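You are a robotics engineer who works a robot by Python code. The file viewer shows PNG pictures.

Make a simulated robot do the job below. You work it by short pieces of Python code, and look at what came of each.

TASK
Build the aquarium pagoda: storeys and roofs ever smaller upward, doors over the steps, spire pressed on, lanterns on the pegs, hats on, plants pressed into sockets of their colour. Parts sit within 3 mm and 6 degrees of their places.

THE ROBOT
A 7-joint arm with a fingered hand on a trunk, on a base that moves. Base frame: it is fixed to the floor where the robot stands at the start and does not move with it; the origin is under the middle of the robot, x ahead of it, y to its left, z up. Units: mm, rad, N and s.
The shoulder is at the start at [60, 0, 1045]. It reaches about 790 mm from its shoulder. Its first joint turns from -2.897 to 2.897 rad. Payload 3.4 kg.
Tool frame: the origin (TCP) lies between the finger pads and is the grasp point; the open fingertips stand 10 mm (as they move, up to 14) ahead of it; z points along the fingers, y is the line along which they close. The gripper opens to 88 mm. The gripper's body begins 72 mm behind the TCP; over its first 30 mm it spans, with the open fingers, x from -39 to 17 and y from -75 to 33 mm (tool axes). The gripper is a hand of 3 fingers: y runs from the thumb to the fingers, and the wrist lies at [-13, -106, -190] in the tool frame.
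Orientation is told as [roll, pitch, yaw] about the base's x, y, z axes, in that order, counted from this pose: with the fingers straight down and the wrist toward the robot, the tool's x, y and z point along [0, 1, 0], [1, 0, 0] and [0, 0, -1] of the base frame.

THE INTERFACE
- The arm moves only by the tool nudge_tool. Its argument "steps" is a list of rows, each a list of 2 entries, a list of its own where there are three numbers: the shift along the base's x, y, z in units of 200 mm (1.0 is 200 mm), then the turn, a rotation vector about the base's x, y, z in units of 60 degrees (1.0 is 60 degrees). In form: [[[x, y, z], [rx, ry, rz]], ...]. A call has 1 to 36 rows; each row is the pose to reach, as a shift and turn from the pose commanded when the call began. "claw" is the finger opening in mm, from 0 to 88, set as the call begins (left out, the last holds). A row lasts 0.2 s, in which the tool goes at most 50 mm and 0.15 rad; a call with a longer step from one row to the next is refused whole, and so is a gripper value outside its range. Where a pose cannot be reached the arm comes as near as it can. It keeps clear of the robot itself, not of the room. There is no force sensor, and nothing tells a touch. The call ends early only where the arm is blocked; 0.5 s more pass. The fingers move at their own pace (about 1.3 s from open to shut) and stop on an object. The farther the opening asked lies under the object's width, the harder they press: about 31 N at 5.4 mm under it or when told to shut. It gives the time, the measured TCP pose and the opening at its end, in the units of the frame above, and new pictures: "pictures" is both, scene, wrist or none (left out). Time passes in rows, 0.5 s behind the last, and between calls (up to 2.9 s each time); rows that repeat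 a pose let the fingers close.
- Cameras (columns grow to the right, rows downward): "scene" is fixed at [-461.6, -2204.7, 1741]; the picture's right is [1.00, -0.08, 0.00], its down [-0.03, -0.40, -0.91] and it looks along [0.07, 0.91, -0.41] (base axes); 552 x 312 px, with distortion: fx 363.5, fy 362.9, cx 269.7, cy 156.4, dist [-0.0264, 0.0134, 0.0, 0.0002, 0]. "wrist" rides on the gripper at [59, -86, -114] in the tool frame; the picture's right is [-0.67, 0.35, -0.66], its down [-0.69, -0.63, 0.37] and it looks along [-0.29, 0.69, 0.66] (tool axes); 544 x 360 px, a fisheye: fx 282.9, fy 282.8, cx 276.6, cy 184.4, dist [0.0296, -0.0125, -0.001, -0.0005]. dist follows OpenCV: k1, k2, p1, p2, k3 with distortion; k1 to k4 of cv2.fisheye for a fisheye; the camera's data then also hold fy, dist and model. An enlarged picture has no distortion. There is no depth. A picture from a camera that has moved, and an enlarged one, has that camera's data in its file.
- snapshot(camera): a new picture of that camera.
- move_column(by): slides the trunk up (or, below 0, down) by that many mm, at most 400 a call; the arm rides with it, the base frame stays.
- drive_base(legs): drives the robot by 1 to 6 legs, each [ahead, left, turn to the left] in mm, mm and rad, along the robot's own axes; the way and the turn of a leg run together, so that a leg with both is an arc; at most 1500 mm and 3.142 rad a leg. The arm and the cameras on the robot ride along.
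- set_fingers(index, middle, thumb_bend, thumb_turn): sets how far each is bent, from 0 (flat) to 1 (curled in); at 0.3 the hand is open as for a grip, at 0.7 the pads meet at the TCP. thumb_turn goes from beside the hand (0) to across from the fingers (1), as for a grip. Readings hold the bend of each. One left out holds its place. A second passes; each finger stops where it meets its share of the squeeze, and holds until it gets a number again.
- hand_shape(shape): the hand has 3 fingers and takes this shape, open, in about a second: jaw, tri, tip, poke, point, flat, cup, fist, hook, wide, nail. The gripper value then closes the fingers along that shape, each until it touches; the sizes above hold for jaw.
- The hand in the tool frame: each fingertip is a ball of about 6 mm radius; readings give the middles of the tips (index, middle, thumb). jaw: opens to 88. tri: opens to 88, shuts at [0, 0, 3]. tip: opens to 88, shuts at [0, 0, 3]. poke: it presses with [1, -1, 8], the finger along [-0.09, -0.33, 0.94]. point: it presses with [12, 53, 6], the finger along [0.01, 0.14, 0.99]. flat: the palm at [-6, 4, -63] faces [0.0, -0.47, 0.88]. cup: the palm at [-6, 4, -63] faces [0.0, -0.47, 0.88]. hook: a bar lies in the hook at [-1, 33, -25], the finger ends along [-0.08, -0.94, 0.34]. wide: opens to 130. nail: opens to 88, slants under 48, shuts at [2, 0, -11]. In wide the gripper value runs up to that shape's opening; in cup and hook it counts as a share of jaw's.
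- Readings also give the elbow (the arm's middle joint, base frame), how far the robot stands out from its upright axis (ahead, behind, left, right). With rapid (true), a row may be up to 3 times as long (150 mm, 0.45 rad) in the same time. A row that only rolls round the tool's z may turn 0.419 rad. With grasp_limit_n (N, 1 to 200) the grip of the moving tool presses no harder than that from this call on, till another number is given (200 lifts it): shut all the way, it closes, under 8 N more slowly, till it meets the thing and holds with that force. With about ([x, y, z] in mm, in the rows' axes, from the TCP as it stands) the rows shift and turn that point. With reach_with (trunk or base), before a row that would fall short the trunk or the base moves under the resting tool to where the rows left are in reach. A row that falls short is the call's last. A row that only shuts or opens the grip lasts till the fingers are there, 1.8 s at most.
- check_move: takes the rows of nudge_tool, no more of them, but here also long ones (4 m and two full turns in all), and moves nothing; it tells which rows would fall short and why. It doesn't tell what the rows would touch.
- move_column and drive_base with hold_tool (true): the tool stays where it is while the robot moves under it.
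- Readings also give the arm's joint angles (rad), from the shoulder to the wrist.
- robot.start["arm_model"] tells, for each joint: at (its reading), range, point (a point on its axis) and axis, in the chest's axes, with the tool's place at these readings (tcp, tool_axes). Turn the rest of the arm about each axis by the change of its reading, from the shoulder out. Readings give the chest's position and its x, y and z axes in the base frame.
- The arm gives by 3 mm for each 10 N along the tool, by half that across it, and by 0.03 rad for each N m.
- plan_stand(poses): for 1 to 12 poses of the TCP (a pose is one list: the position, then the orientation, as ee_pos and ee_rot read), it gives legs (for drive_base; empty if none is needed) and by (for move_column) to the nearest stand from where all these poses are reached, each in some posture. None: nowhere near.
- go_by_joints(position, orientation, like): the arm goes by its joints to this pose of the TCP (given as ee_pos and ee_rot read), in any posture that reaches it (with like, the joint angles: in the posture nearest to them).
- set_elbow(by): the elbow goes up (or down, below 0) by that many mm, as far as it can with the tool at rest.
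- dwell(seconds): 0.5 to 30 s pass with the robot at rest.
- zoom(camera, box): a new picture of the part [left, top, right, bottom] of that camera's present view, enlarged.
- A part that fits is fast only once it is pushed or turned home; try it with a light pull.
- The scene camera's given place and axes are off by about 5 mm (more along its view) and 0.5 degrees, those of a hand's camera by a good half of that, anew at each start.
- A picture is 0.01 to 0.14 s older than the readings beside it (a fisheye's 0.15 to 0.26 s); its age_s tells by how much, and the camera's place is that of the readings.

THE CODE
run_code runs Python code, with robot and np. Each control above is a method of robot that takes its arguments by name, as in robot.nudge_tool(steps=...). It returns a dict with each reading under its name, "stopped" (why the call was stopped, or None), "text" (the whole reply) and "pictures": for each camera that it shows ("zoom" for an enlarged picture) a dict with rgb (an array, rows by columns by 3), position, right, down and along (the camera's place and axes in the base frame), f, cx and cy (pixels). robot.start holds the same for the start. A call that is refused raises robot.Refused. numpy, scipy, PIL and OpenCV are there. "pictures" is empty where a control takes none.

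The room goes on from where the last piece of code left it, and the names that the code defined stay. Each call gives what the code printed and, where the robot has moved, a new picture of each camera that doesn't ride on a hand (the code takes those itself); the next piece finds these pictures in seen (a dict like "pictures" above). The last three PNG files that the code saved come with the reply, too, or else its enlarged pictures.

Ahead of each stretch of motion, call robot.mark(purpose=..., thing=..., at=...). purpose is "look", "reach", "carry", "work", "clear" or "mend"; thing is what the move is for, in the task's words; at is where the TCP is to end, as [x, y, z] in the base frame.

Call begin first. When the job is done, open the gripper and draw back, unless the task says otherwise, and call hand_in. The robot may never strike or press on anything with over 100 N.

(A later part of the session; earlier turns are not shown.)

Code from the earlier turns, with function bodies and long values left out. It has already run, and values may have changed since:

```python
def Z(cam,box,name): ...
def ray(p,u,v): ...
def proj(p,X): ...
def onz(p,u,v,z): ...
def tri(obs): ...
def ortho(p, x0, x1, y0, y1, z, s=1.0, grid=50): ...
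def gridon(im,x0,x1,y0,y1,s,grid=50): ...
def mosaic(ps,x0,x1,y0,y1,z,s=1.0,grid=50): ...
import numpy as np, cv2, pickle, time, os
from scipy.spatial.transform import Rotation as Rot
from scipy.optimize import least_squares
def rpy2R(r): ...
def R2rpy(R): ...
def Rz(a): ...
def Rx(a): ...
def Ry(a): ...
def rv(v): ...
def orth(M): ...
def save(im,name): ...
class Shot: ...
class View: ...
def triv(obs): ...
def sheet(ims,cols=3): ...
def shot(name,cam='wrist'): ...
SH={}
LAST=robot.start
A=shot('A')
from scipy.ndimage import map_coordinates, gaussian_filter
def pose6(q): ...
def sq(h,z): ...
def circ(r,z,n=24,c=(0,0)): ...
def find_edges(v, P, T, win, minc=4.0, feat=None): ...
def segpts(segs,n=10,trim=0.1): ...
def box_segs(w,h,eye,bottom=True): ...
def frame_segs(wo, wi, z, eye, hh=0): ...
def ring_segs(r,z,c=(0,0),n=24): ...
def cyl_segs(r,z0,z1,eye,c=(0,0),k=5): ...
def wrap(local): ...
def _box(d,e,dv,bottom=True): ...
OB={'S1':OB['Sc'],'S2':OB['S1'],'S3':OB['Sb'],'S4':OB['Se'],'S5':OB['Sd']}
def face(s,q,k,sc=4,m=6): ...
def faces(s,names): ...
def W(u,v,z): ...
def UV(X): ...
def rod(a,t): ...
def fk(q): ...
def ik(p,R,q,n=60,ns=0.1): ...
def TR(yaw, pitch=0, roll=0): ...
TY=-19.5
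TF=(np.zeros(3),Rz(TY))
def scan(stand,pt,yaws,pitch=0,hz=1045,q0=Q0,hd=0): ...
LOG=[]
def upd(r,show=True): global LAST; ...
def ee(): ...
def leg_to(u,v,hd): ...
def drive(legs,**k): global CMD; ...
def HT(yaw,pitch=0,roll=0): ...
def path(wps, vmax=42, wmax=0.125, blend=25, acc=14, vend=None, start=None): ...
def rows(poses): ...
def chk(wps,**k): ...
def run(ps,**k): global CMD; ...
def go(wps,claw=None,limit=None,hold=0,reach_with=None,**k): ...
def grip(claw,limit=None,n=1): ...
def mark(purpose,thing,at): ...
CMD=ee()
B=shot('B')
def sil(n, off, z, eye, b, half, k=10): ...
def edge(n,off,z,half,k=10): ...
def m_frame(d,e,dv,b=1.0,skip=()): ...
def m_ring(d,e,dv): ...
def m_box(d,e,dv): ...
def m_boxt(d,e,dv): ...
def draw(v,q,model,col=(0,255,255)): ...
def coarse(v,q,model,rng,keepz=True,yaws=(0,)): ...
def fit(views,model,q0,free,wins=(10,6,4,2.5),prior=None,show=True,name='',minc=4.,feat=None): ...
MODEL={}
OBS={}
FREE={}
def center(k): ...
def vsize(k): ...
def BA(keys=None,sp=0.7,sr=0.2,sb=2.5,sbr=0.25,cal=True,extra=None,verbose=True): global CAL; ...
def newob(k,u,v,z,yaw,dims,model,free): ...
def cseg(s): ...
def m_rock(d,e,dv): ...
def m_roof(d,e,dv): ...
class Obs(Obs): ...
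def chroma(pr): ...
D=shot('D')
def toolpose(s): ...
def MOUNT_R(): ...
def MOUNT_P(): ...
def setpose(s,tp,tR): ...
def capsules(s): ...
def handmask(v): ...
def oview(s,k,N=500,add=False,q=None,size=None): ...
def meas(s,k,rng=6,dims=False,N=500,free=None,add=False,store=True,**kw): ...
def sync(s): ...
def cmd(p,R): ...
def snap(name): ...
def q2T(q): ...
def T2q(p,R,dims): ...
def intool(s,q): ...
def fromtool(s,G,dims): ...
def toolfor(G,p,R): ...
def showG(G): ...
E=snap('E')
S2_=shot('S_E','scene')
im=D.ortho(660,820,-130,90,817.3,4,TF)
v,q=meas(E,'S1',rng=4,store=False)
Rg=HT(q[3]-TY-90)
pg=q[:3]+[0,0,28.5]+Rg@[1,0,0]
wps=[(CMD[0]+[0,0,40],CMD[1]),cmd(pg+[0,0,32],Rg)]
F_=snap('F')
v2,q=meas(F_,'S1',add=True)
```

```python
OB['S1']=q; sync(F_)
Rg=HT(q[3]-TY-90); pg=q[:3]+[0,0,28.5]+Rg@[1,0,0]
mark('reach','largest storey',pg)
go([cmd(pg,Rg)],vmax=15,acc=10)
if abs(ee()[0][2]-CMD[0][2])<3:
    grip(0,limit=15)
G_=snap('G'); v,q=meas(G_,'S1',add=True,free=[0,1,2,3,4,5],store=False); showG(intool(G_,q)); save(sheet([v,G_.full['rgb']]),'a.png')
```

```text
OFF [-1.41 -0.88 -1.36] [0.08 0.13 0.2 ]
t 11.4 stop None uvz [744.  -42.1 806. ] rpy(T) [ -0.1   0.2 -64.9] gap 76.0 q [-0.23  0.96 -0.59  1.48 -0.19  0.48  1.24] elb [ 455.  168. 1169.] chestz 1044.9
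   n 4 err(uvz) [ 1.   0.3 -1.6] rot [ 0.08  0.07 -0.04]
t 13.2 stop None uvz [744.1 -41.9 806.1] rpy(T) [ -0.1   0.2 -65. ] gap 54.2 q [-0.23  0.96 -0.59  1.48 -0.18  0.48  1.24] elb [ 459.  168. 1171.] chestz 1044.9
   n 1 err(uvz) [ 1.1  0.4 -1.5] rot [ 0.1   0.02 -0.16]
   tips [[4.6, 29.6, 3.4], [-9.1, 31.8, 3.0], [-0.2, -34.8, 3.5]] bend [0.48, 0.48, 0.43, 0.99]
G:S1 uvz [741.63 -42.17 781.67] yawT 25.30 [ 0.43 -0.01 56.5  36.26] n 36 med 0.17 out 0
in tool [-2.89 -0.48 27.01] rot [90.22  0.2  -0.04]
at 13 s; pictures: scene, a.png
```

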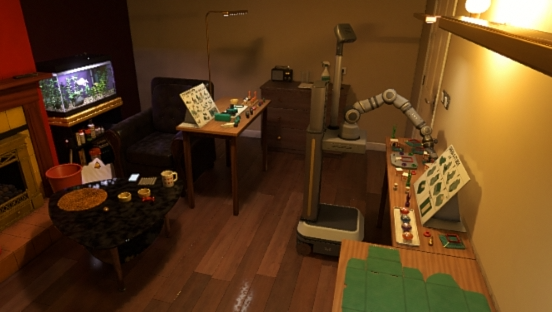

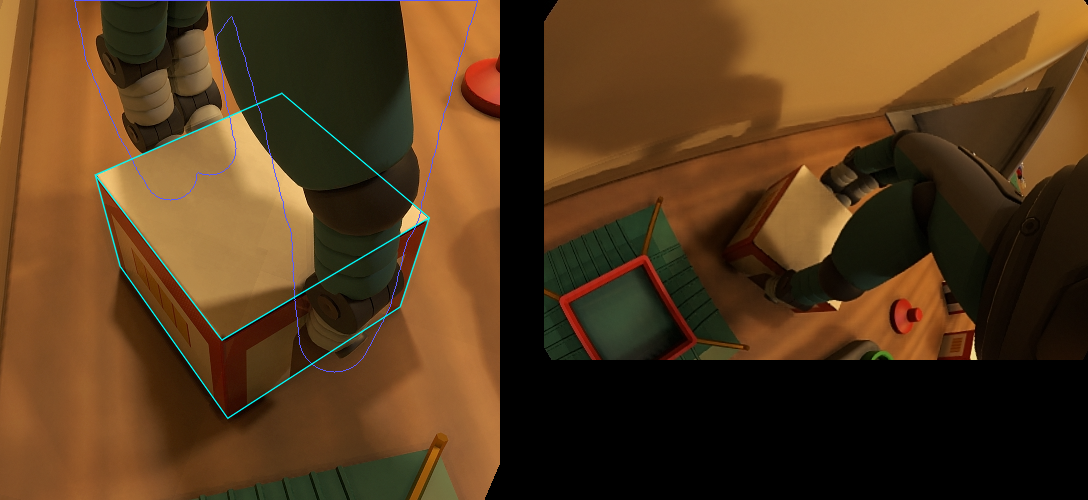

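```python
lib9=r'''
def hull(k,q=None):
    q=OB[k] if q is None else q; p,R=pose6(q)
    if k[0]=='S': L=[np.r_[sq(q[6]/2+0.5,0),sq(q[6]/2+0.5,q[7])]]
    elif k[0]=='R': L=[np.r_[sq(q[9]/2+1,-q[10]+2),sq(q[9]/2-2,-q[10]-4),sq(q[6]/2,-q[11])],np.r_[sq(q[6]/2+.5,0),sq(q[6]/2+.5,-q[11])]]
    else: L=[np.r_[circ(q[6]+.5,0),circ(q[6]+.5,q[7])]]
    return [P@R.T+p for P in L]
def occl(v,hulls,grow=5):
    m=np.zeros(v.im.shape[:2],np.uint8)
    for P in hulls:
        if ((v.s.cam(P)@v.Rv)[:,2]<5).any(): continue
        cv2.fillConvexPoly(m,cv2.convexHull(v.proj(P).clip(-5000,5000).round().astype(np.int32)),1)
    v.mask|=cv2.dilate(m,np.ones((grow,grow)))>0
    return v
def meas(s,k,rng=6,dims=False,N=500,free=None,add=False,store=True,occ=(),**kw):
    v=oview(s,k,N,add); occl(v,[h for o in occ for h in hull(o)])
    q=coarse(v,OB[k],MODEL[k],rng) if rng else OB[k].copy()
    fr=free or [i for i in FREE[k] if (i!=2 if dims else i<6)]
    q,O=fit([v],MODEL[k],q,fr,name=s.name+':'+k,**kw)
    if store: OBS[(s.name,k)]=O[0]
    return v,q
def locate(s,ks,sp=1.5,sr=0.25):
    s.fix=None; tp,tR=toolpose(s)
    def pose(x): R=rv(x[3:]/57.3)@tR; p=tp+x[:3]; return p+R@MOUNT_P(),R@MOUNT_R()
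    def res(x):
        e=np.concatenate([OBS[s.name,k].res(OB[k],pose(x)) for k in ks])/1.0
        return np.r_[np.sign(e)*np.sqrt(np.log1p(e*e*2)/2),x/[sp,sp,sp,sr,sr,sr]]
    o=least_squares(lambda x:np.r_[np.concatenate([OBS[s.name,k].res(OB[k],pose(x)) for k in ks]),x/[sp,sp,sp,sr,sr,sr]],np.zeros(6),loss='soft_l1')
    o=least_squares(res,o.x); s.fix=pose(o.x); sd=np.sqrt(np.diag(np.linalg.inv(o.jac.T@o.jac)))
    print('locate',s.name,UV(o.x[:3]).round(2),UV(o.x[3:]).round(2),'sd',sd.round(2),[(k,round(float(np.median(abs(OBS[s.name,k].res(OB[k])))),2)) for k in ks])
def coarse(v,q,model,rng,keepz=True,yaws=(0,)):
    g=gaussian_filter(v.im.astype(float),(2,2,0)); gy,gx=np.gradient(g,axis=(0,1)); best=None
    if hasattr(v,'mask'): gx[v.mask]=0; gy[v.mask]=0
    for dy in yaws:
        qq=np.array(q,float); qq[3]+=dy
        p,R=pose6(qq); e=(v.s.pose()[0]-p)@R; P,T=segpts(model(qq[6:],e,qq[6:])); P=P@R.T+p; T=T@R.T
        a=v.proj(P); t=v.proj(P+0.1*T)-a; t/=np.linalg.norm(t,axis=1)[:,None]; n=np.stack([-t[:,1],t[:,0]],1)
        r=int(rng*v.f/np.linalg.norm(e)); D=np.arange(-r,r+1,2); DX,DY=np.meshgrid(D,D); H,Wd=gx.shape[:2]
        U=(a[:,0,None]+DX.ravel()).round().astype(int).clip(0,Wd-1); Vv=(a[:,1,None]+DY.ravel()).round().astype(int).clip(0,H-1)
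        sc=np.sqrt(np.minimum(np.linalg.norm(gx[Vv,U]*n[:,0,None,None]+gy[Vv,U]*n[:,1,None,None],axis=-1),15)).mean(0); k=sc.argmax()
        if best is None or sc[k]>best[0]: best=(sc[k],qq,v.proj(p)[0]+[DX.ravel()[k],DY.ravel()[k]])
    _,qq,c=best; o,d=v.ray(*c)
    qq[:3]=v.onz(*c,qq[2]) if keepz else o+d*np.linalg.norm(qq[:3]-o)
    return qq
'''
open('lib9.py','w').write(lib9); exec(lib9)
GS=intool(G_,q); OB['S1b']=OB['S1'].copy(); MODEL['S1b']=m_box; FREE['S1b']=FREE['S1']; OBS['F','S1b']=OBS.pop(('F','S1'))
v1,_=meas(G_,'RC',add=True); v2,_=meas(F_,'RC',N=350)
f=OB['F']; tgt=np.r_[f[:2],f[2]+10]
p1,R1=toolfor(GS,tgt,Rz(f[3]+90))
p0,R0_=toolpose(G_)
mark('carry','largest storey',p1-[0,0,18])
wps=[cmd(p0+[0,0,58],R0_),cmd(p1+[0,0,22],R1),cmd(p1,R1)]
chk(wps); go(wps,blend=15)
H=snap('H'); OB['S1']=fromtool(H,GS,OB['S1'][6:])
v,q=meas(H,'S1',add=True,free=[0,1,2,3,4,5],store=False); showG(intool(H,q)); OB['S1']=q
save(sheet([v1,v,H.full['rgb']]),'a.png')
```

```text
G:RC uvz [749.05  55.11 805.65] yawT 2.39 [ 0.    0.   41.41 36.28  9.87 83.44 19.93  8.78] n 108 med 0.25 out 13
F:RC uvz [749.77  58.59 805.63] yawT 2.68 [ 0.    0.   41.41 36.28  9.87 83.44 19.93  8.78] n 68 med 0.31 out 0
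14 rows: every row is in reach
fingertips at the last pose, as now bent (base frame): [[620.0, -163.0, 840.0], [616.0, -177.0, 840.0], [556.0, -148.0, 840.0]]
t 16.4 stop None uvz [608.8  47.  842.1] rpy(T) [0.1 0.  1.7] gap 53.7 q [ 0.96  0.35  0.63  2.33 -0.7  -0.09  0.27] elb [ 315.   45. 1279.] chestz 1044.9
   n 14 err(uvz) [ 0.9  0.3 -0.4] rot [0.01 0.07 0.11]
H:S1 uvz [609.24  45.1  815.38] yawT 91.91 [ 0.33 -1.13 56.5  36.26] n 36 med 0.07 out 0
in tool [-2.45 -0.65 27.61] rot [90.04  0.36 -1.02]
at 16 s; pictures: scene, a.png
```

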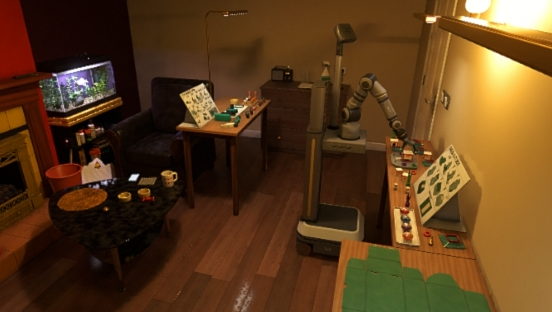

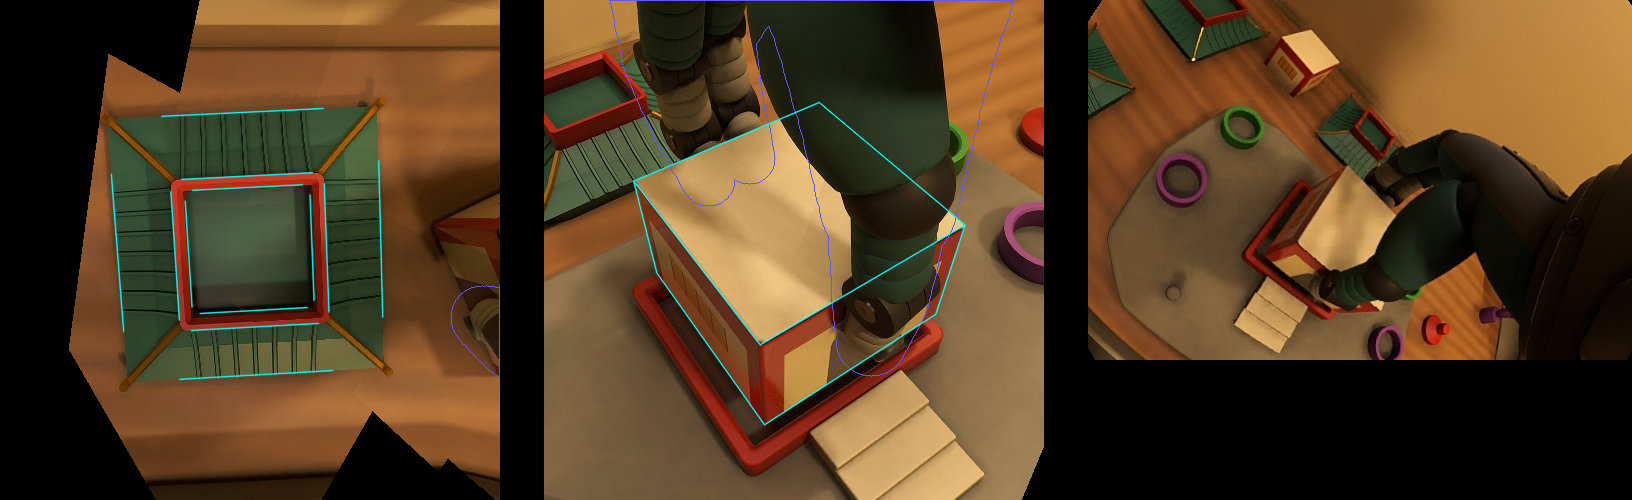

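```python
vs=[]
for k in ('F','gL','pL','pR','RC','S3'):
    v,q=meas(H,k,add=True,occ=['S1'],N=450,rng=3); vs.append(v)
save(sheet(vs),'a.png')
BA()
```

```text
H:F uvz [621.58  39.46 762.63] yawT 1.89 [ 0.    0.   69.16 59.29  8.03] n 29 med 0.05 out 0
H:gL uvz [640.85 135.49 805.27] yawT 0.00 [ 0.    0.   14.59 12.16] n 44 med 0.17 out 0
H:pL uvz [583.51 133.67 805.53] yawT 0.00 [ 0.    0.   14.58 12.15] n 46 med 0.19 out 0
H:pR uvz [589.17 -42.39 805.07] yawT 0.00 [ 0.    0.   14.61 12.21] n 48 med 0.07 out 1
H:RC uvz [752.    57.04 802.87] yawT 2.65 [ 0.    0.   41.41 36.28  9.87 83.44 19.93  8.78] n 86 med 0.34 out 0
H:S3 uvz [746.43 156.14 779.11] yawT -4.29 [ 0.    0.   45.07 35.44] n 64 med 0.16 out 5
CAL [-0.46 -0.05 -0.08 -0.14 -0.04  0.07] sd [2.07 1.43 2.1  0.13 0.1  0.13]
A [ 0.11  0.03 -0.41  0.04  0.07  0.01] med 0.23
B [ 0.06  0.03  1.14  0.02 -0.05 -0.02] med 0.23
C [ 0.62 -0.05 -0.34  0.02  0.03  0.02] med 0.26
D [ 0.18  1.05 -0.85  0.11 -0.12  0.04] med 0.36
F [-1.14 -1.76 -0.34 -0.17  0.07  0.  ] med 0.29
G [ 0.66  0.86 -0.95 -0.08  0.07 -0.01] med 0.23
H [-0.48 -0.15  1.74  0.01  0.11 -0.1 ] med 0.2
stand 0 [1.42 0.44 0.11]
stand 1 [-0. -0. -0.]
F [610.52  48.52 804.68] yawT 1.58 [69.53 59.72  8.11] sd [0.92 0.84 3.06]
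RC [751.44  58.84 803.36] yawT 2.33 [41.7  36.22  9.61 83.95 19.94  8.77] sd [0.92 0.96 3.06]
S1a [741.05 -95.82 778.98] yawT 19.46 [56.9  36.46] sd [0.7  0.75 3.07]
S1b [1177.19 1884.3  4136.63] yawT 24.79 [-1036.94  -669.45] sd [12.59 13.51  8.02]
S2 [544.17 343.47 778.65] yawT 1.03 [51.42 35.89] sd [1.93 1.57 3.26]
S3 [746.78 158.68 778.93] yawT -4.51 [45.49 35.73] sd [1.17 1.12 3.08]
S4 [ 585.   -216.22  779.55] yawT -21.15 [39.49 35.77] sd [0.63 0.62 3.09]
S5 [ 547.93 -153.95  779.36] yawT 15.43 [33.47 35.92] sd [0.71 0.65 3.12]
gL [640.22 138.26 805.2 ] yawT 0.00 [14.71 12.3 ] sd [1.14 0.99 3.06]
gR [644.93 -39.31 805.61] yawT 0.00 [14.73 12.32] sd [0.74 0.73 3.05]
pL [582.27 136.64 805.45] yawT 0.00 [14.71 12.3 ] sd [1.14 0.97 3.07]
pR [587.12 -40.89 805.65] yawT 0.00 [14.72 12.3 ] sd [0.75 0.72 3.05]
at 16 s; pictures: a.png
```

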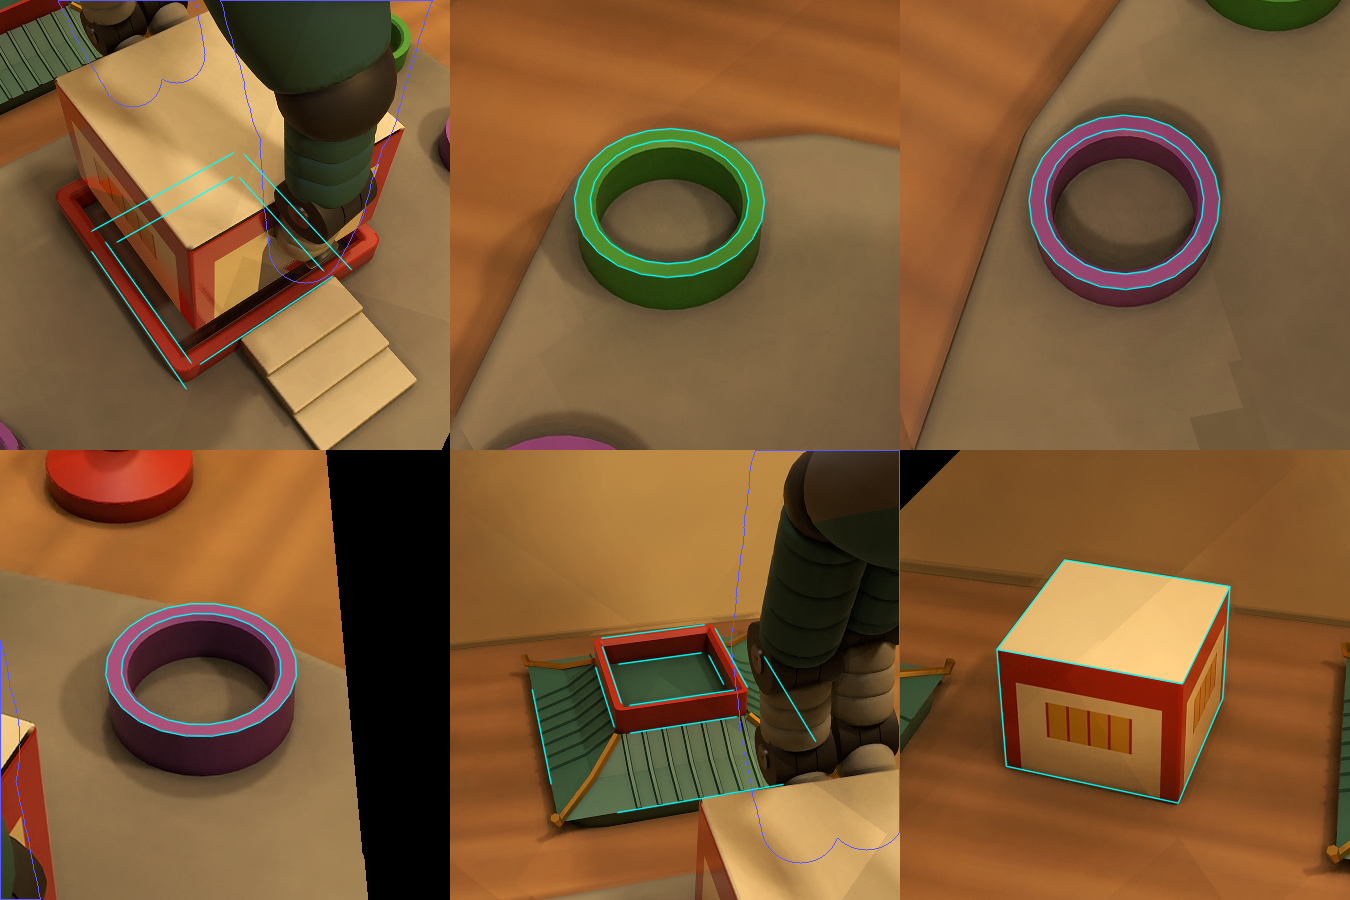

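```python
def meas(s,k,rng=6,dims=False,N=500,free=None,add=False,store=True,occ=(),sig=2.,**kw):
    v=oview(s,k,N,add); occl(v,[h for o in occ for h in hull(o)])
    q=coarse(v,OB[k],MODEL[k],rng) if rng else OB[k].copy()
    fr=free or [i for i in FREE[k] if (i!=2 if dims else i<6)]
    qc=q.copy(); pr=lambda x:np.r_[(x[:3]-qc[:3])/sig,(x[4:6]-qc[4:6])/3]
    q,O=fit([v],MODEL[k],q,fr,name=s.name+':'+k,prior=pr,**kw)
    if store: OBS[(s.name,k)]=O[0]
    return v,q
OB['S1b']=np.r_[W(743.5,-41.9,779),24.9+TY,0,0,56.9,36.4]
v1,q=meas(H,'F',occ=['S1'],rng=0,wins=(5,3,2))
def extra(Q):
    r=[]; ks=[k for k in Q if k[0]=='S' and k not in PLACED]
    if ks:
        zm=np.mean([Q[k][2] for k in ks]); r+=[(Q[k][2]-zm)/0.15 for k in ks]
    if 'S1b' in Q: r+=list((Q['S1b'][6:]-Q['S1a'][6:])/0.05)
    return np.array(r)
PLACED=set()
BA(sp=1.0,sr=0.12,extra=extra)
OB['S1']=fromtool(H,GS,OB['S1a'][6:])
v,q=meas(H,'S1',free=[0,1,2,3,4,5],store=False,rng=3); GS=intool(H,q); showG(GS); OB['S1']=q
v,q2=meas(H,'S1',free=[0,1,2,3,4,5,7],store=False,rng=0)
v3,q3=meas(G_,'S1b',free=[0,1,2,3],store=False,rng=3); showG(intool(G_,q3))
save(sheet([v1,v]),'a.png')
```

```text
H:F uvz [610.09  48.39 804.07] yawT 1.58 [ 0.    0.   69.53 59.72  8.11] n 34 med 0.17 out 1
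CAL [-0.05 -0.08  0.12 -0.15 -0.09  0.09] sd [2.14 1.57 2.16 0.13 0.09 0.13]
A [ 0.2   0.04 -0.36  0.04  0.03  0.01] med 0.23
B [ 0.14 -0.04  1.25  0.   -0.06 -0.01] med 0.22
C [ 0.62 -0.06 -0.31  0.    0.04  0.03] med 0.27
D [ 0.18  1.   -1.13  0.03 -0.09  0.05] med 0.33
F [-1.18 -1.8  -0.43 -0.07  0.04 -0.01] med 0.28
G [ 0.7   0.94 -1.01 -0.03  0.03  0.  ] med 0.24
H [-0.64 -0.09  1.99 -0.01  0.1  -0.09] med 0.18
stand 0 [1.24 0.27 0.11]
stand 1 [-0. -0. -0.]
F [610.44  48.33 805.05] yawT 1.57 [69.52 59.73  8.1 ] sd [1.16 1.08 3.09]
RC [751.34  58.67 803.67] yawT 2.33 [41.68 36.2   9.61 83.9  19.93  8.76] sd [1.2  1.21 3.09]
S1a [740.97 -95.92 779.28] yawT 19.46 [56.84 36.35] sd [0.93 0.96 3.11]
S1b [744.84 -42.06 779.33] yawT 24.77 [56.84 36.35] sd [1.03 1.06 3.11]
S2 [544.1  343.04 779.34] yawT 1.01 [51.39 35.86] sd [2.03 1.73 3.11]
S3 [746.66 158.45 779.34] yawT -4.53 [45.46 35.7 ] sd [1.47 1.4  3.11]
S4 [ 585.2  -216.32  779.4 ] yawT -21.15 [39.48 35.87] sd [0.8  0.8  3.11]
S5 [ 548.11 -154.03  779.35] yawT 15.42 [33.46 35.96] sd [0.85 0.84 3.11]
gL [640.19 138.06 805.59] yawT 0.00 [14.7  12.29] sd [1.4  1.27 3.1 ]
gR [644.89 -39.44 805.9 ] yawT 0.00 [14.72 12.32] sd [0.97 0.95 3.09]
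pL [582.28 136.44 805.85] yawT 0.00 [14.7 12.3] sd [1.4  1.25 3.1 ]
pR [587.12 -41.03 805.95] yawT 0.00 [14.7  12.29] sd [0.98 0.94 3.09]
H:S1 uvz [607.51  47.12 816.59] yawT 91.64 [ 0.42 -1.14 56.84 36.35] n 41 med 0.11 out 0
in tool [-0.07 -1.68 28.39] rot [89.87  0.36 -1.07]
H:S1 uvz [607.47  47.16 816.74] yawT 91.63 [ 0.5  -1.23 56.84 36.13] n 41 med 0.07 out 0
G:S1b uvz [743.74 -39.28 779.88] yawT 25.22 [ 0.    0.   56.84 36.35] n 40 med 0.13 out 0
in tool [-0.52 -1.34 27.79] rot [90.14 -0.2  -0.06]
at 16 s; pictures: a.png
```

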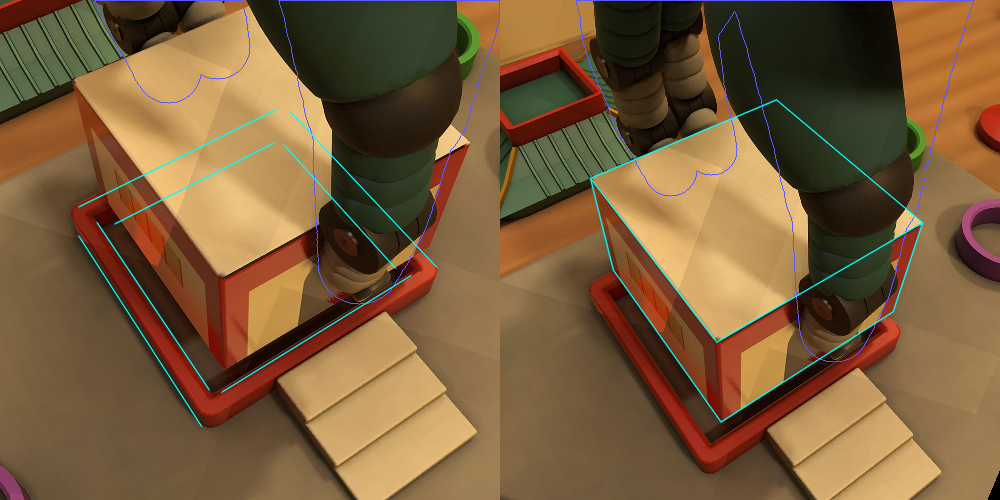

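```python
sync(H); f=OB['F']; zf=f[2]-f[8]; Rt_=Rz(f[3]+90)
def tp_(z): return cmd(*toolfor(GS,np.r_[f[:2],z],Rt_))
ps=[tp_(812.5),tp_(809),tp_(805),tp_(801.5),tp_(zf+1.5),tp_(zf-0.3)]
run(ps)
I_=snap('I')
vs=[]
for k in ('gL','pL','F'): v,q=meas(I_,k,add=k!='F',rng=3,occ=['S1']) if k!='F' else (None,None)
locate(I_,['gL','pL'])
OB['S1']=fromtool(I_,GS,OB['S1'][6:])
v,q=meas(I_,'S1',add=True,free=[0,1,2,3,4,5],store=False,rng=2); showG(intool(I_,q)); draw(v,OB['F'],m_rock,(255,255,0))
save(sheet([v,I_.full['rgb']]),'a.png')
```

```text
OFF [-1.26 -0.45 -2.5 ] [-0.02 -0.14 -0.15]
t 17.8 stop None uvz [611.5  49.9 824.9] rpy(T) [-1.1 -0.2  1.3] gap 53.3 q [ 0.67  0.38  0.35  2.33 -0.54 -0.18  0.16] elb [ 334.   59. 1278.] chestz 1044.4
   n 6 err(uvz) [0.9 1.4 2.4] rot [ 0.    0.26 -0.22]
I:gL uvz [639.63 138.24 803.93] yawT 0.00 [ 0.    0.   14.7  12.29] n 49 med 0.15 out 0
I:pL uvz [581.72 136.65 804.17] yawT 0.00 [ 0.   0.  14.7 12.3] n 53 med 0.11 out 0
locate I [ 0.61 -0.21  1.5 ] [ 0.07 -0.03  0.02] sd [0.09 0.07 0.35 0.17 0.13 0.05] [('gL', 0.11), ('pL', 0.1)]
I:S1 uvz [610.31  48.54 798.45] yawT 91.38 [-0.15  0.59 56.84 36.35] n 38 med 0.18 out 2
in tool [-0.24 -1.53 27.35] rot [90.08  0.16 -0.6 ]
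at 18 s; pictures: scene, a.png
```

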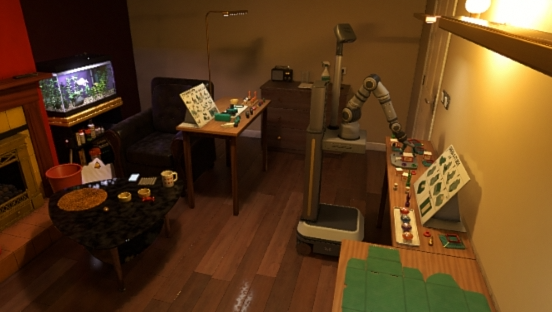

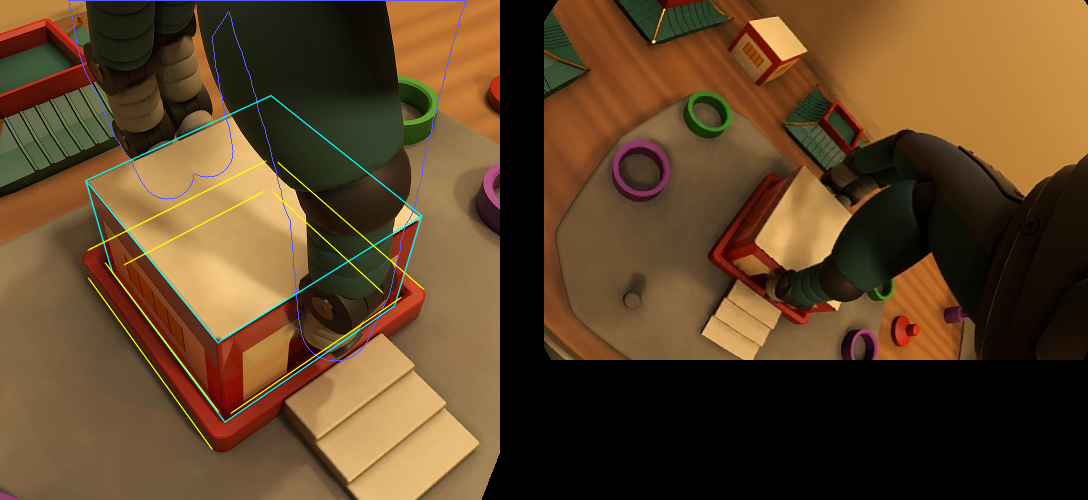

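```python
def m_boxs(d,e,dv):
    S=[]
    for s in _box(d,e,dv,False):
        a,b=np.array(s[0],float),np.array(s[1],float)
        if abs(a[2]-b[2])>1: a=a+(b-a)*0.4
        S.append((a,b)+tuple(s[2:]))
    return S
mark('clear','largest storey',CMD[0]+[0,0,40])
grip(76)
J=snap('J')
for k in ('gL','pL'): meas(J,k,add=True,rng=3,occ=['S1'])
locate(J,['gL','pL'])
MODEL['S1']=m_boxs; OB['S1'][4:6]=0; FREE['S1']=[0,1,2,3]; PLACED.add('S1')
v,q=meas(J,'S1',add=True,rng=2); OB['S1']=q
rf=[0,1,2,3,6,7,8,9,10,11]
newob('RA',692,407,803.7,29,[59.6,54,9.6,102,20,8.8],m_roof,rf)
newob('RB',702,258,803.7,-2,[53.6,48,9.6,96,20,8.8],m_roof,rf)
vs=[v]
for k in ('RA','RB'):
    v=oview(B,k); q=coarse(v,OB[k],m_roof,20,yaws=range(-6,7,2)); OB[k]=q
    v,q=meas(B,k,rng=0,free=[0,1,3,6,7,9],wins=(8,6,4,2.5)); OB[k]=q; vs.append(v)
save(sheet(vs),'a.png')
```

```text
t 19.0 stop None uvz [610.8  48.8 822.7] rpy(T) [-1.2 -0.4  1.3] gap 77.0 q [ 0.66  0.38  0.34  2.33 -0.53 -0.19  0.15] elb [ 335.   62. 1275.] chestz 1044.2
   n 1 err(uvz) [0.1 0.2 0.2] rot [-0.11  0.09 -0.28]
   tips [[5.7, 44.3, 2.5], [-8.4, 43.0, 2.2], [-0.3, -47.1, 2.9]] bend [0.35, 0.36, 0.34, 0.98]
J:gL uvz [640.31 137.75 805.47] yawT 0.00 [ 0.    0.   14.7  12.29] n 49 med 0.08 out 0
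J:pL uvz [582.39 136.07 805.73] yawT 0.00 [ 0.   0.  14.7 12.3] n 53 med 0.07 out 0
locate J [-0.19  0.34  0.13] [-0.02  0.   -0.06] sd [0.09 0.06 0.34 0.17 0.13 0.05] [('gL', 0.09), ('pL', 0.1)]
J:S1 uvz [610.72  48.52 796.98] yawT 91.35 [ 0.    0.   56.84 36.35] n 27 med 0.06 out 0
B:RA uvz [698.14 449.91 803.7 ] yawT 23.00 [  0.    0.   59.6  54.    9.6 102.   20.    8.8] n 5 med 0.00 out 0
B:RB uvz [710.69 259.89 803.7 ] yawT -2.11 [ 0.    0.   53.56 48.6   9.6  95.49 20.    8.8 ] n 105 med 0.21 out 0
at 19 s; pictures: scene, a.png
```

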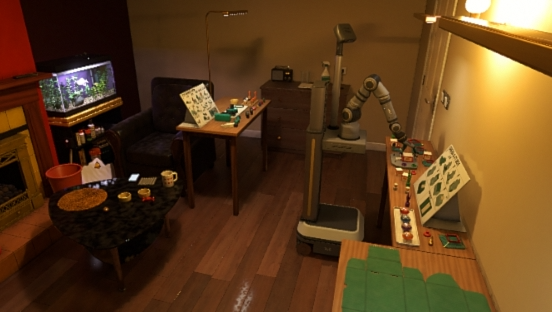

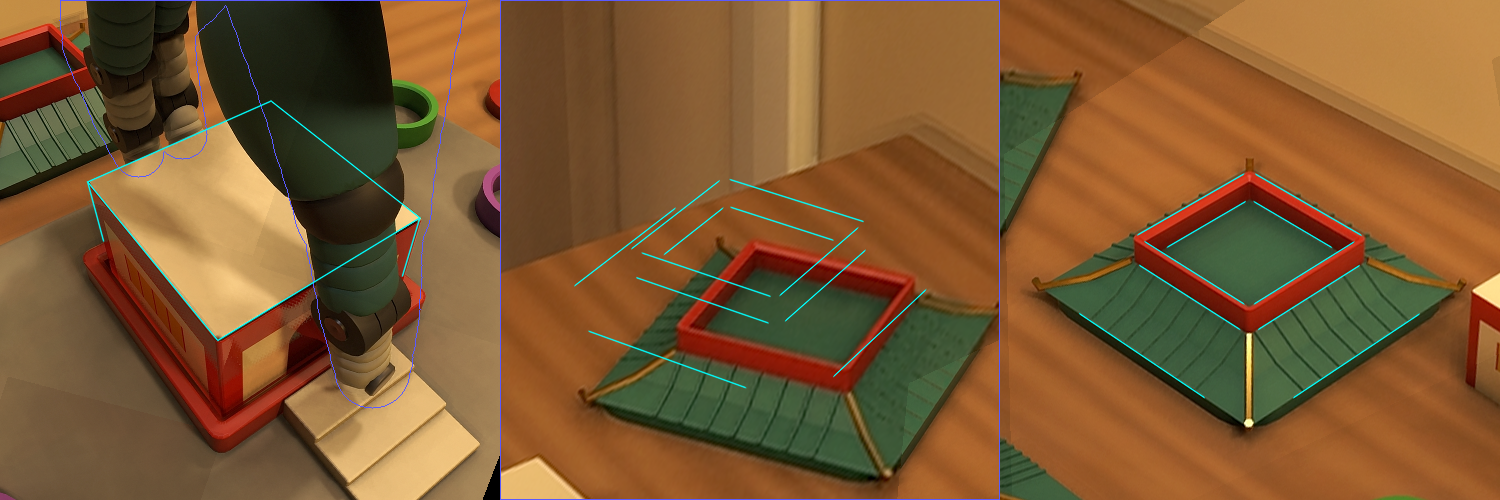

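```python
def handmask(v):
    tp,tR=toolpose(v.s); m=np.zeros(v.im.shape[:2],np.uint8)
    for c,r in capsules(v.s):
        X=tp+tR@c; cc=v.s.cam(X)@v.Rv
        if cc[0,2]<0.55*np.linalg.norm(cc): continue
        q=v.proj(X)[0]; cv2.circle(m,(int(q[0]),int(q[1])),int(r*v.f/cc[0,2]*np.linalg.norm(cc)/cc[0,2]),1,-1)
    v.mask=(m>0)|(cv2.dilate((v.im.sum(2)==0).astype(np.uint8),np.ones((15,15)))>0)
    cs,_=cv2.findContours(m,cv2.RETR_EXTERNAL,cv2.CHAIN_APPROX_NONE); cv2.drawContours(v.out,cs,-1,(90,90,255),1)
    return v
newob('RA',672,400,803.7,29,[59.6,54,9.6,102,20,8.8],m_roof,rf)
v=oview(B,'RA'); q=coarse(v,OB['RA'],m_roof,20,yaws=range(-6,7,2)); OB['RA']=q
v,q=meas(B,'RA',rng=0,free=[0,1,3,6,7,9],wins=(8,6,4,2.5)); OB['RA']=q
save(v.out,'a.png')
for k in ('RB',): meas(A,k,rng=3); meas(H,k,rng=3,N=300)
```

```text
B:RA uvz [688.22 408.42 803.7 ] yawT 30.98 [  0.     0.    59.92  54.11   9.6  102.07  20.     8.8 ] n 112 med 0.22 out 0
A:RB uvz [709.47 258.72 804.87] yawT -2.15 [ 0.    0.   53.56 48.6   9.6  95.49 20.    8.8 ] n 104 med 0.21 out 0
H:RB uvz [709.71 259.25 804.85] yawT -2.70 [ 0.    0.   53.56 48.6   9.6  95.49 20.    8.8 ] n 57 med 0.26 out 0
at 19 s; pictures: a.png
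```

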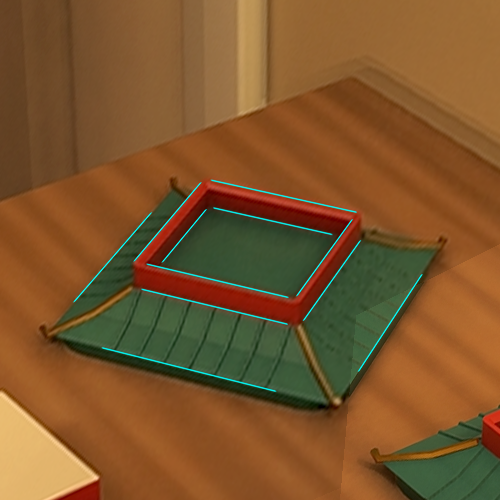

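```python
def offs(names):
    for n in names:
        s=SH[n]
        if hasattr(s,'cmd'):
            tp,tR=toolpose(s); print(n,UV(s.cmd[0]-tp).round(2),np.degrees(Rz(-TY)@Rot.from_matrix(s.cmd[1]@tR.T).as_rotvec()).round(2),'read-cmd',UV(np.array(s.rd['ee_pos'])-s.cmd[0]).round(1))
offs('DFGHIJ')
sync(J)
q=OB['RA']; Rg=HT(q[3]-TY); pg=q[:3]+[0,0,-1]+Rg@[1,0,0]
mark('reach','largest roof',pg)
wps=[(CMD[0]+[0,0,45],CMD[1]),cmd(pg+[0,0,65]-W(10,40,0),HT(q[3]-TY-4)),cmd(pg+[0,0,32],Rg)]
chk(wps); go(wps,claw=78,blend=18)
K=snap('K'); v,q=meas(K,'RA',add=True); showG(intool(K,q)); save(sheet([v,K.full['rgb']]),'a.png')
```

```text
D [-0.74 -2.62 -0.05] [-0.11  0.08 -0.08] read-cmd [1.2 1.3 1.2]
F [-0.9   1.21 -0.93] [0.17 0.12 0.21] read-cmd [1.2 0.4 0.3]
G [-1.85 -2.   -0.1 ] [-0.07 -0.01  0.07] read-cmd [ 1.1  0.4 -1.5]
H [-1.26 -0.45 -2.5 ] [-0.02 -0.14 -0.15] read-cmd [ 0.9  0.3 -0.4]
I [-1.   -0.84 -3.25] [ 0.09 -0.18  0.25] read-cmd [0.9 1.4 2.4]
J [-0.68 -0.92 -0.52] [ 0.12 -0.09  0.26] read-cmd [0.1 0.2 0.2]
OFF [-0.68 -0.92 -0.52] [ 0.12 -0.09  0.26]
13 rows: every row is in reach
fingertips at the last pose, as now bent (base frame): [[827.0, 169.0, 832.0], [829.0, 155.0, 832.0], [740.0, 146.0, 832.0]]
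t 22.8 stop None uvz [686.8 408.8 833.2] rpy(T) [ 0.2 -0.2 31.2] gap 78.5 q [-0.38  0.7   0.16  1.69 -0.48  0.12  0.39] elb [ 405.  206. 1223.] chestz 1045.1
   n 13 err(uvz) [-0.2  0.5 -1. ] rot [ 0.12  0.03 -0.05]
K:RA uvz [687.84 409.7  803.26] yawT 31.03 [  0.     0.    59.92  54.11   9.6  102.07  20.     8.8 ] n 94 med 0.22 out 0
in tool [-0.49  0.16 29.58] rot [-0.22 -0.25  0.28]
at 23 s; pictures: scene, a.png
```

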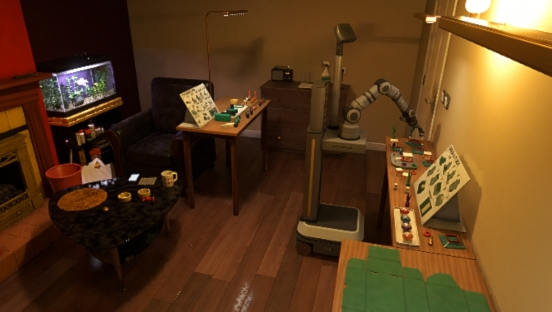

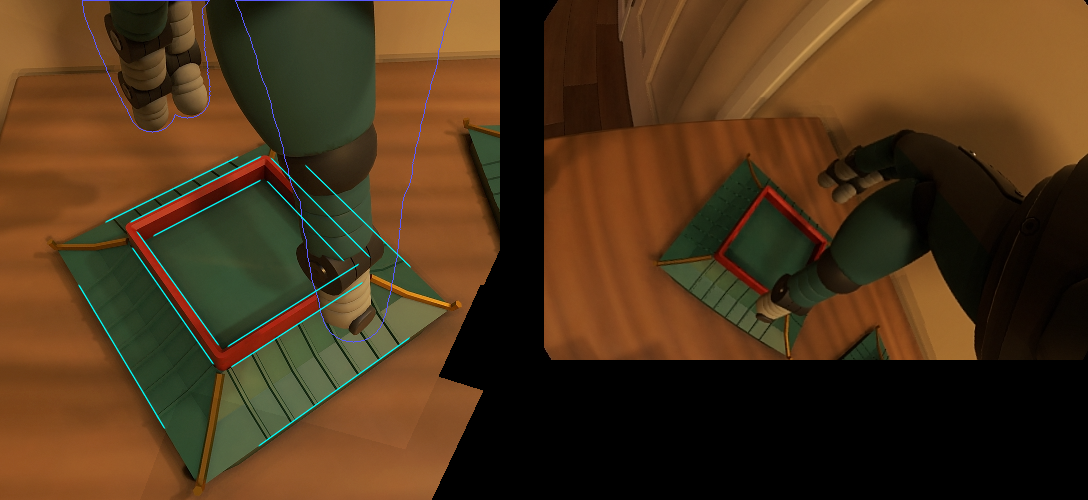

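```python
def capsules(s):
    t=np.array(s.rd['fingertips'],float); C=[]
    def cap(a,b,r0,r1):
        for x in np.linspace(0,1,10): C.append((np.array(a)*(1-x)+np.array(b)*x,r0*(1-x)+r1*x))
    tb=np.array([5,-23,-78.]); a=t[2]; bend=np.array([0,-max(0,(a[1]+45))*0.28,0])
    m1=a+(tb-a)*0.2+bend*0.7; m2=a+(tb-a)*0.5+bend
    cap(a+[0,0,1.5],m1,8,10); cap(m1,m2,10,11); cap(m2,tb,12,17)
    for a,b in ((t[0],[9,22,-68.]),(t[1],[-12,22,-64.])):
        k=max(0,50-a[1]); m1=a+[0.5,3+k*0.22,-14]; m2=a+[1,4+k*0.42,-33]
        cap(a,m1,7.5,9); cap(m1,m2,9,10); cap(m2,b,10,11)
    return C
OB['RA']=q; sync(K)
Rg=HT(q[3]-TY); pg=q[:3]+[0,0,-1]+Rg@[1,0,0]
go([cmd(pg,Rg)],vmax=15,acc=10)
L=snap('L'); v0,q0=meas(L,'RA',add=True,store=False,rng=4); showG(intool(L,q0))
ok=np.linalg.norm(intool(L,q0)[0]-[-1,0,-1])<3.5
if ok:
    grip(0,limit=15)
M=snap('M'); v,q=meas(M,'RA',add=True,free=[0,1,2,3,4,5],store=False,rng=3); GS=intool(M,q); showG(GS); save(sheet([v0,v]),'a.png')
```

```text
OFF [-0.37 -1.49  1.34] [-0.24  0.03 -0.01]
t 23.9 stop None uvz [688.5 408.3 803.2] rpy(T) [-0.3 -0.1 31.4] gap 78.5 q [-0.44  0.77  0.08  1.68 -0.48  0.06  0.41] elb [ 411.  222. 1210.] chestz 1045.1
   n 4 err(uvz) [ 1.5 -0.7 -0.4] rot [-0.03 -0.26  0.34]
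L:RA uvz [687.17 409.81 800.47] yawT 30.95 [  0.     0.    59.92  54.11   9.6  102.07  20.     8.8 ] n 85 med 0.15 out 5
in tool [1.41 0.34 3.38] rot [-0.22  0.31  0.11]
M:RA uvz [687.18 409.78 800.46] yawT 31.01 [  0.26  -0.08  59.92  54.11   9.6  102.07  20.     8.8 ] n 79 med 0.11 out 0
in tool [1.38 0.33 3.39] rot [-0.17  0.57  0.03]
at 24 s; pictures: scene, a.png
```

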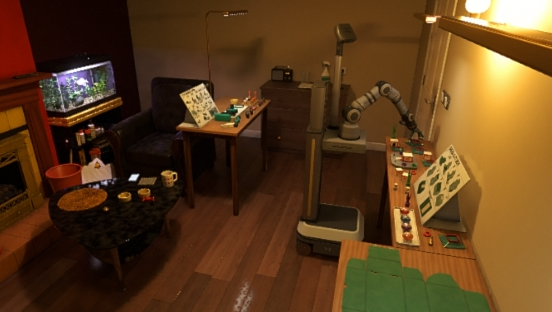

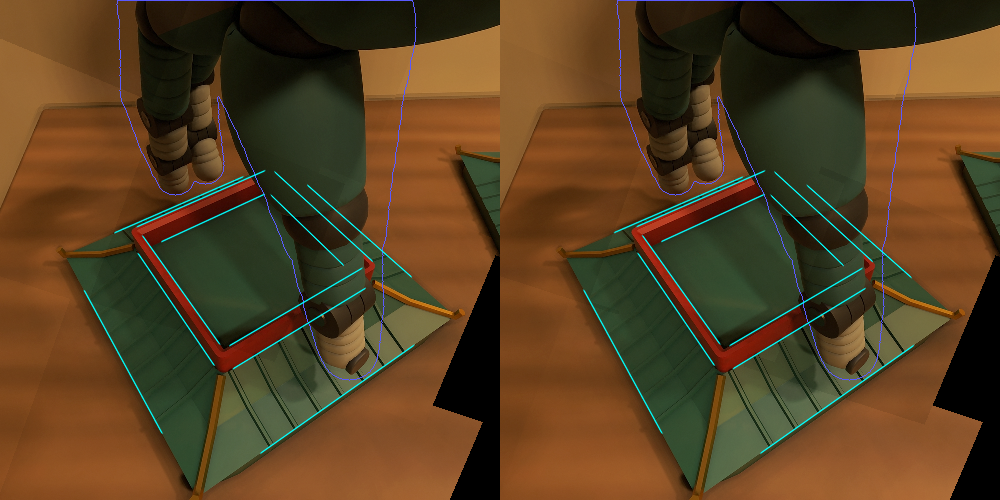

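```python
vs=[]
for s in (K,M):
    v=oview(s,'RA',750,size=150); q,O=fit([v],m_roof,OB['RA'] if s is K else q0,[0,1,2,3],name=s.name); vs.append(v)
    q,O=fit([v],m_roof,q,[0,1,2,3,7,8,9,10,11],name=s.name,show=False); print(q[6:],intool(s,q)[0])
    print(s.p0,s.rd['ee_pos'],s.full['age_s'])
save(sheet(vs),'a.png')
```

```text
K uvz [687.86 409.67 803.26] yawT 30.97 [  0.     0.    59.92  54.11   9.6  102.07  20.     8.8 ] n 84 med 0.28 out 0
[ 59.92  54.08   9.75 102.24  20.38   8.62] [-0.53  0.29 29.66]
[688.9 196.4 947.1] [783.9, 156.1, 833.2] 0.204
M uvz [687.21 409.81 800.45] yawT 30.94 [  0.     0.    59.92  54.11   9.6  102.07  20.     8.8 ] n 76 med 0.25 out 0
[ 59.92  54.37   9.84 102.63  20.5    9.19] [1.14 0.89 3.89]
[688.8 196.3 917.8] [785.3, 155.1, 803.2] 0.204
at 24 s; pictures: a.png
```

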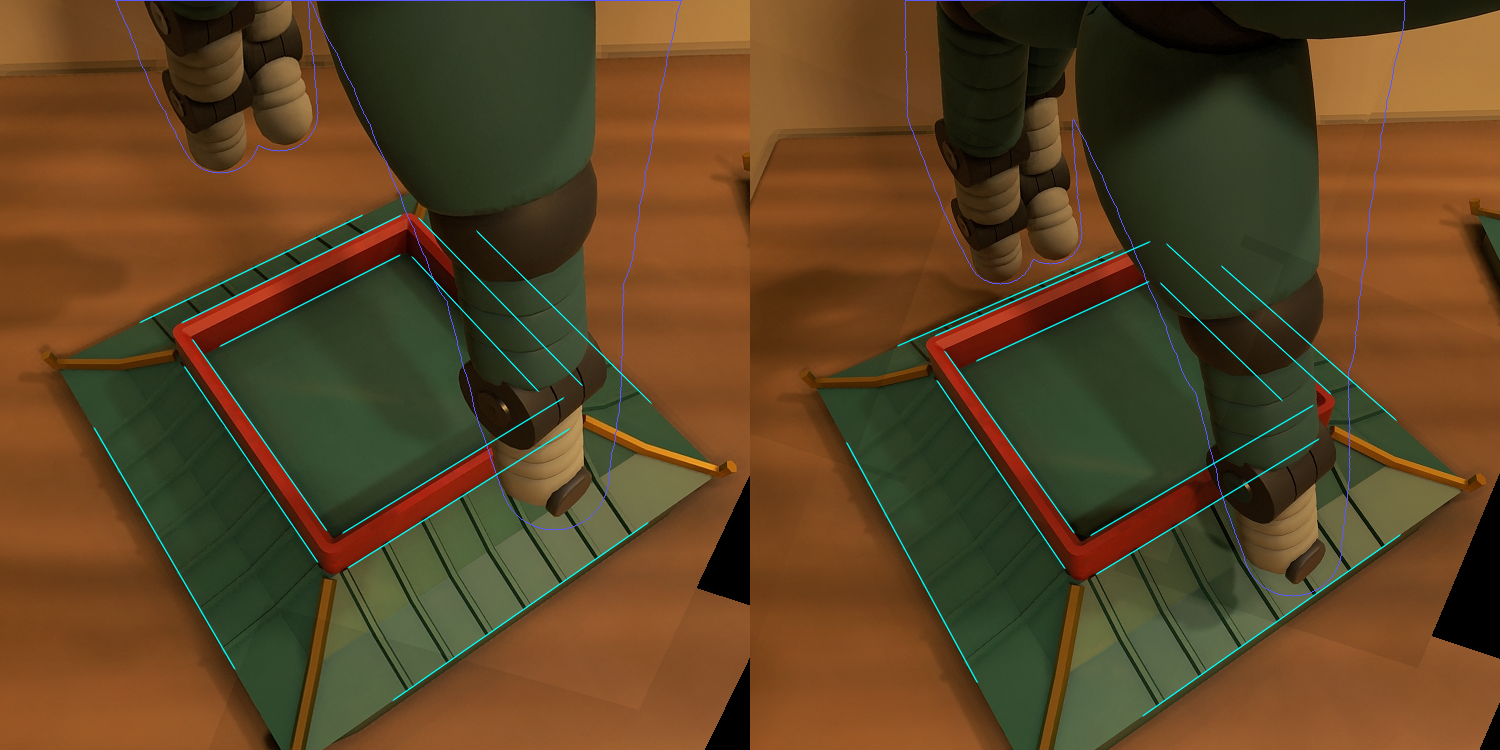

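```python
r=robot.snapshot(camera='wrist'); print(r['text'],r['taken'])
upd(robot.dwell(seconds=0.5))
N_=snap('N'); print(N_.p0,M.p0); v,q=meas(N_,'RA',add=True,store=False,rng=4); showG(intool(N_,q))
```

```text
taken 
t 24.4 stop None uvz [688.3 408.3 803. ] rpy(T) [-0.3 -0.1 31.4] gap 78.5 q [-0.44  0.77  0.08  1.68 -0.48  0.06  0.41] elb [ 410.  220. 1210.] chestz 1045.1
[688.6 196.3 917.6] [688.8 196.3 917.8]
N:RA uvz [686.78 409.92 802.97] yawT 30.94 [  0.     0.    59.92  54.11   9.6  102.07  20.     8.8 ] n 75 med 0.08 out 0
in tool [1.68 0.31 0.65] rot [-0.24  0.34  0.08]
at 24 s; pictures: scene, 233_zoom.png, 234_zoom.png, 235_zoom.png
```

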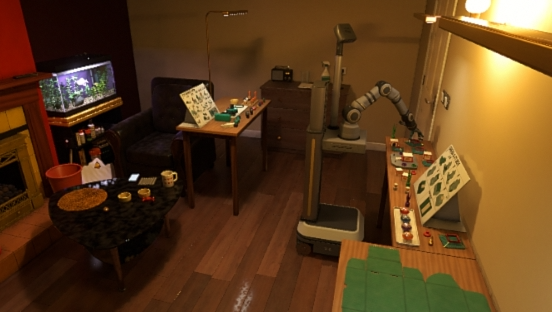

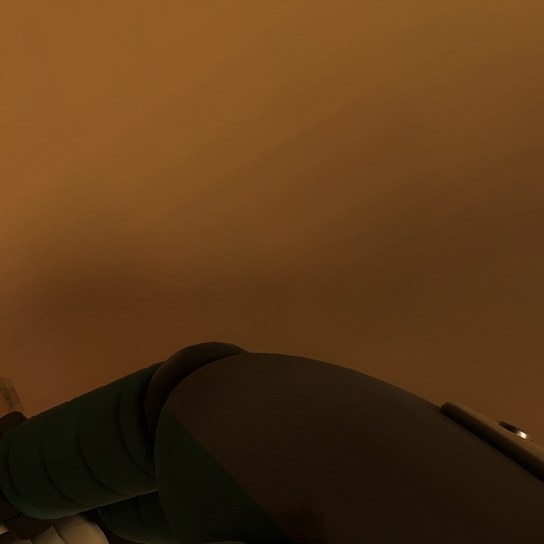

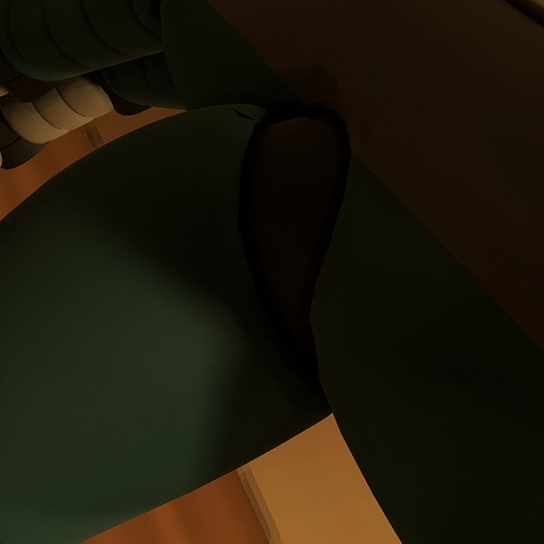

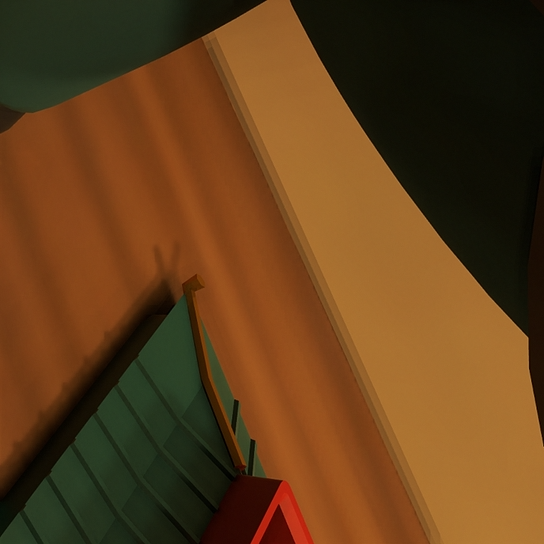

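```python
OB['RA']=q; sync(N_)
STALE={'B','C','D','E','F','H','I','K','L','M'}
Rg=HT(q[3]-TY); pg=q[:3]+[0,0,-1]+Rg@[1,0,0]
run([cmd(pg,Rg)])
grip(0,limit=15)
M=snap('M2'); v,q=meas(M,'RA',add=True,free=[0,1,2,3,4,5],store=False,rng=3); GS=intool(M,q); showG(GS); save(sheet([v,M.full['rgb']]),'a.png')
```

```text
OFF [-0.43  0.74 -0.04] [ 0.01  0.27 -0.16]
t 24.9 stop None uvz [686.5 411.3 802. ] rpy(T) [ 0.2  0.3 30.6] gap 78.5 q [-0.44  0.77  0.09  1.66 -0.47  0.07  0.42] elb [ 412.  225. 1209.] chestz 1045.1
   n 1 err(uvz) [ 0.6 -0.2  0.1] rot [ 0.01  0.14 -0.22]
t 26.6 stop None uvz [686.5 411.5 802.5] rpy(T) [ 0.2  0.1 30.7] gap 54.9 q [-0.44  0.77  0.08  1.67 -0.47  0.07  0.42] elb [ 412.  222. 1210.] chestz 1045.2
   n 1 err(uvz) [ 0.7 -0.   0.6] rot [ 0.13 -0.05 -0.1 ]
   tips [[5.5, 30.5, 3.6], [-9.1, 32.3, 3.0], [0.2, -36.1, 2.7]] bend [0.47, 0.46, 0.44, 0.99]
M2:RA uvz [686.46 411.33 803.47] yawT 30.88 [  0.28   0.12  59.92  54.11   9.6  102.07  20.     8.8 ] n 65 med 0.11 out 0
in tool [-0.96 -0.44 -0.69] rot [ 0.03 -0.01 -0.08]
at 27 s; pictures: scene, a.png
```

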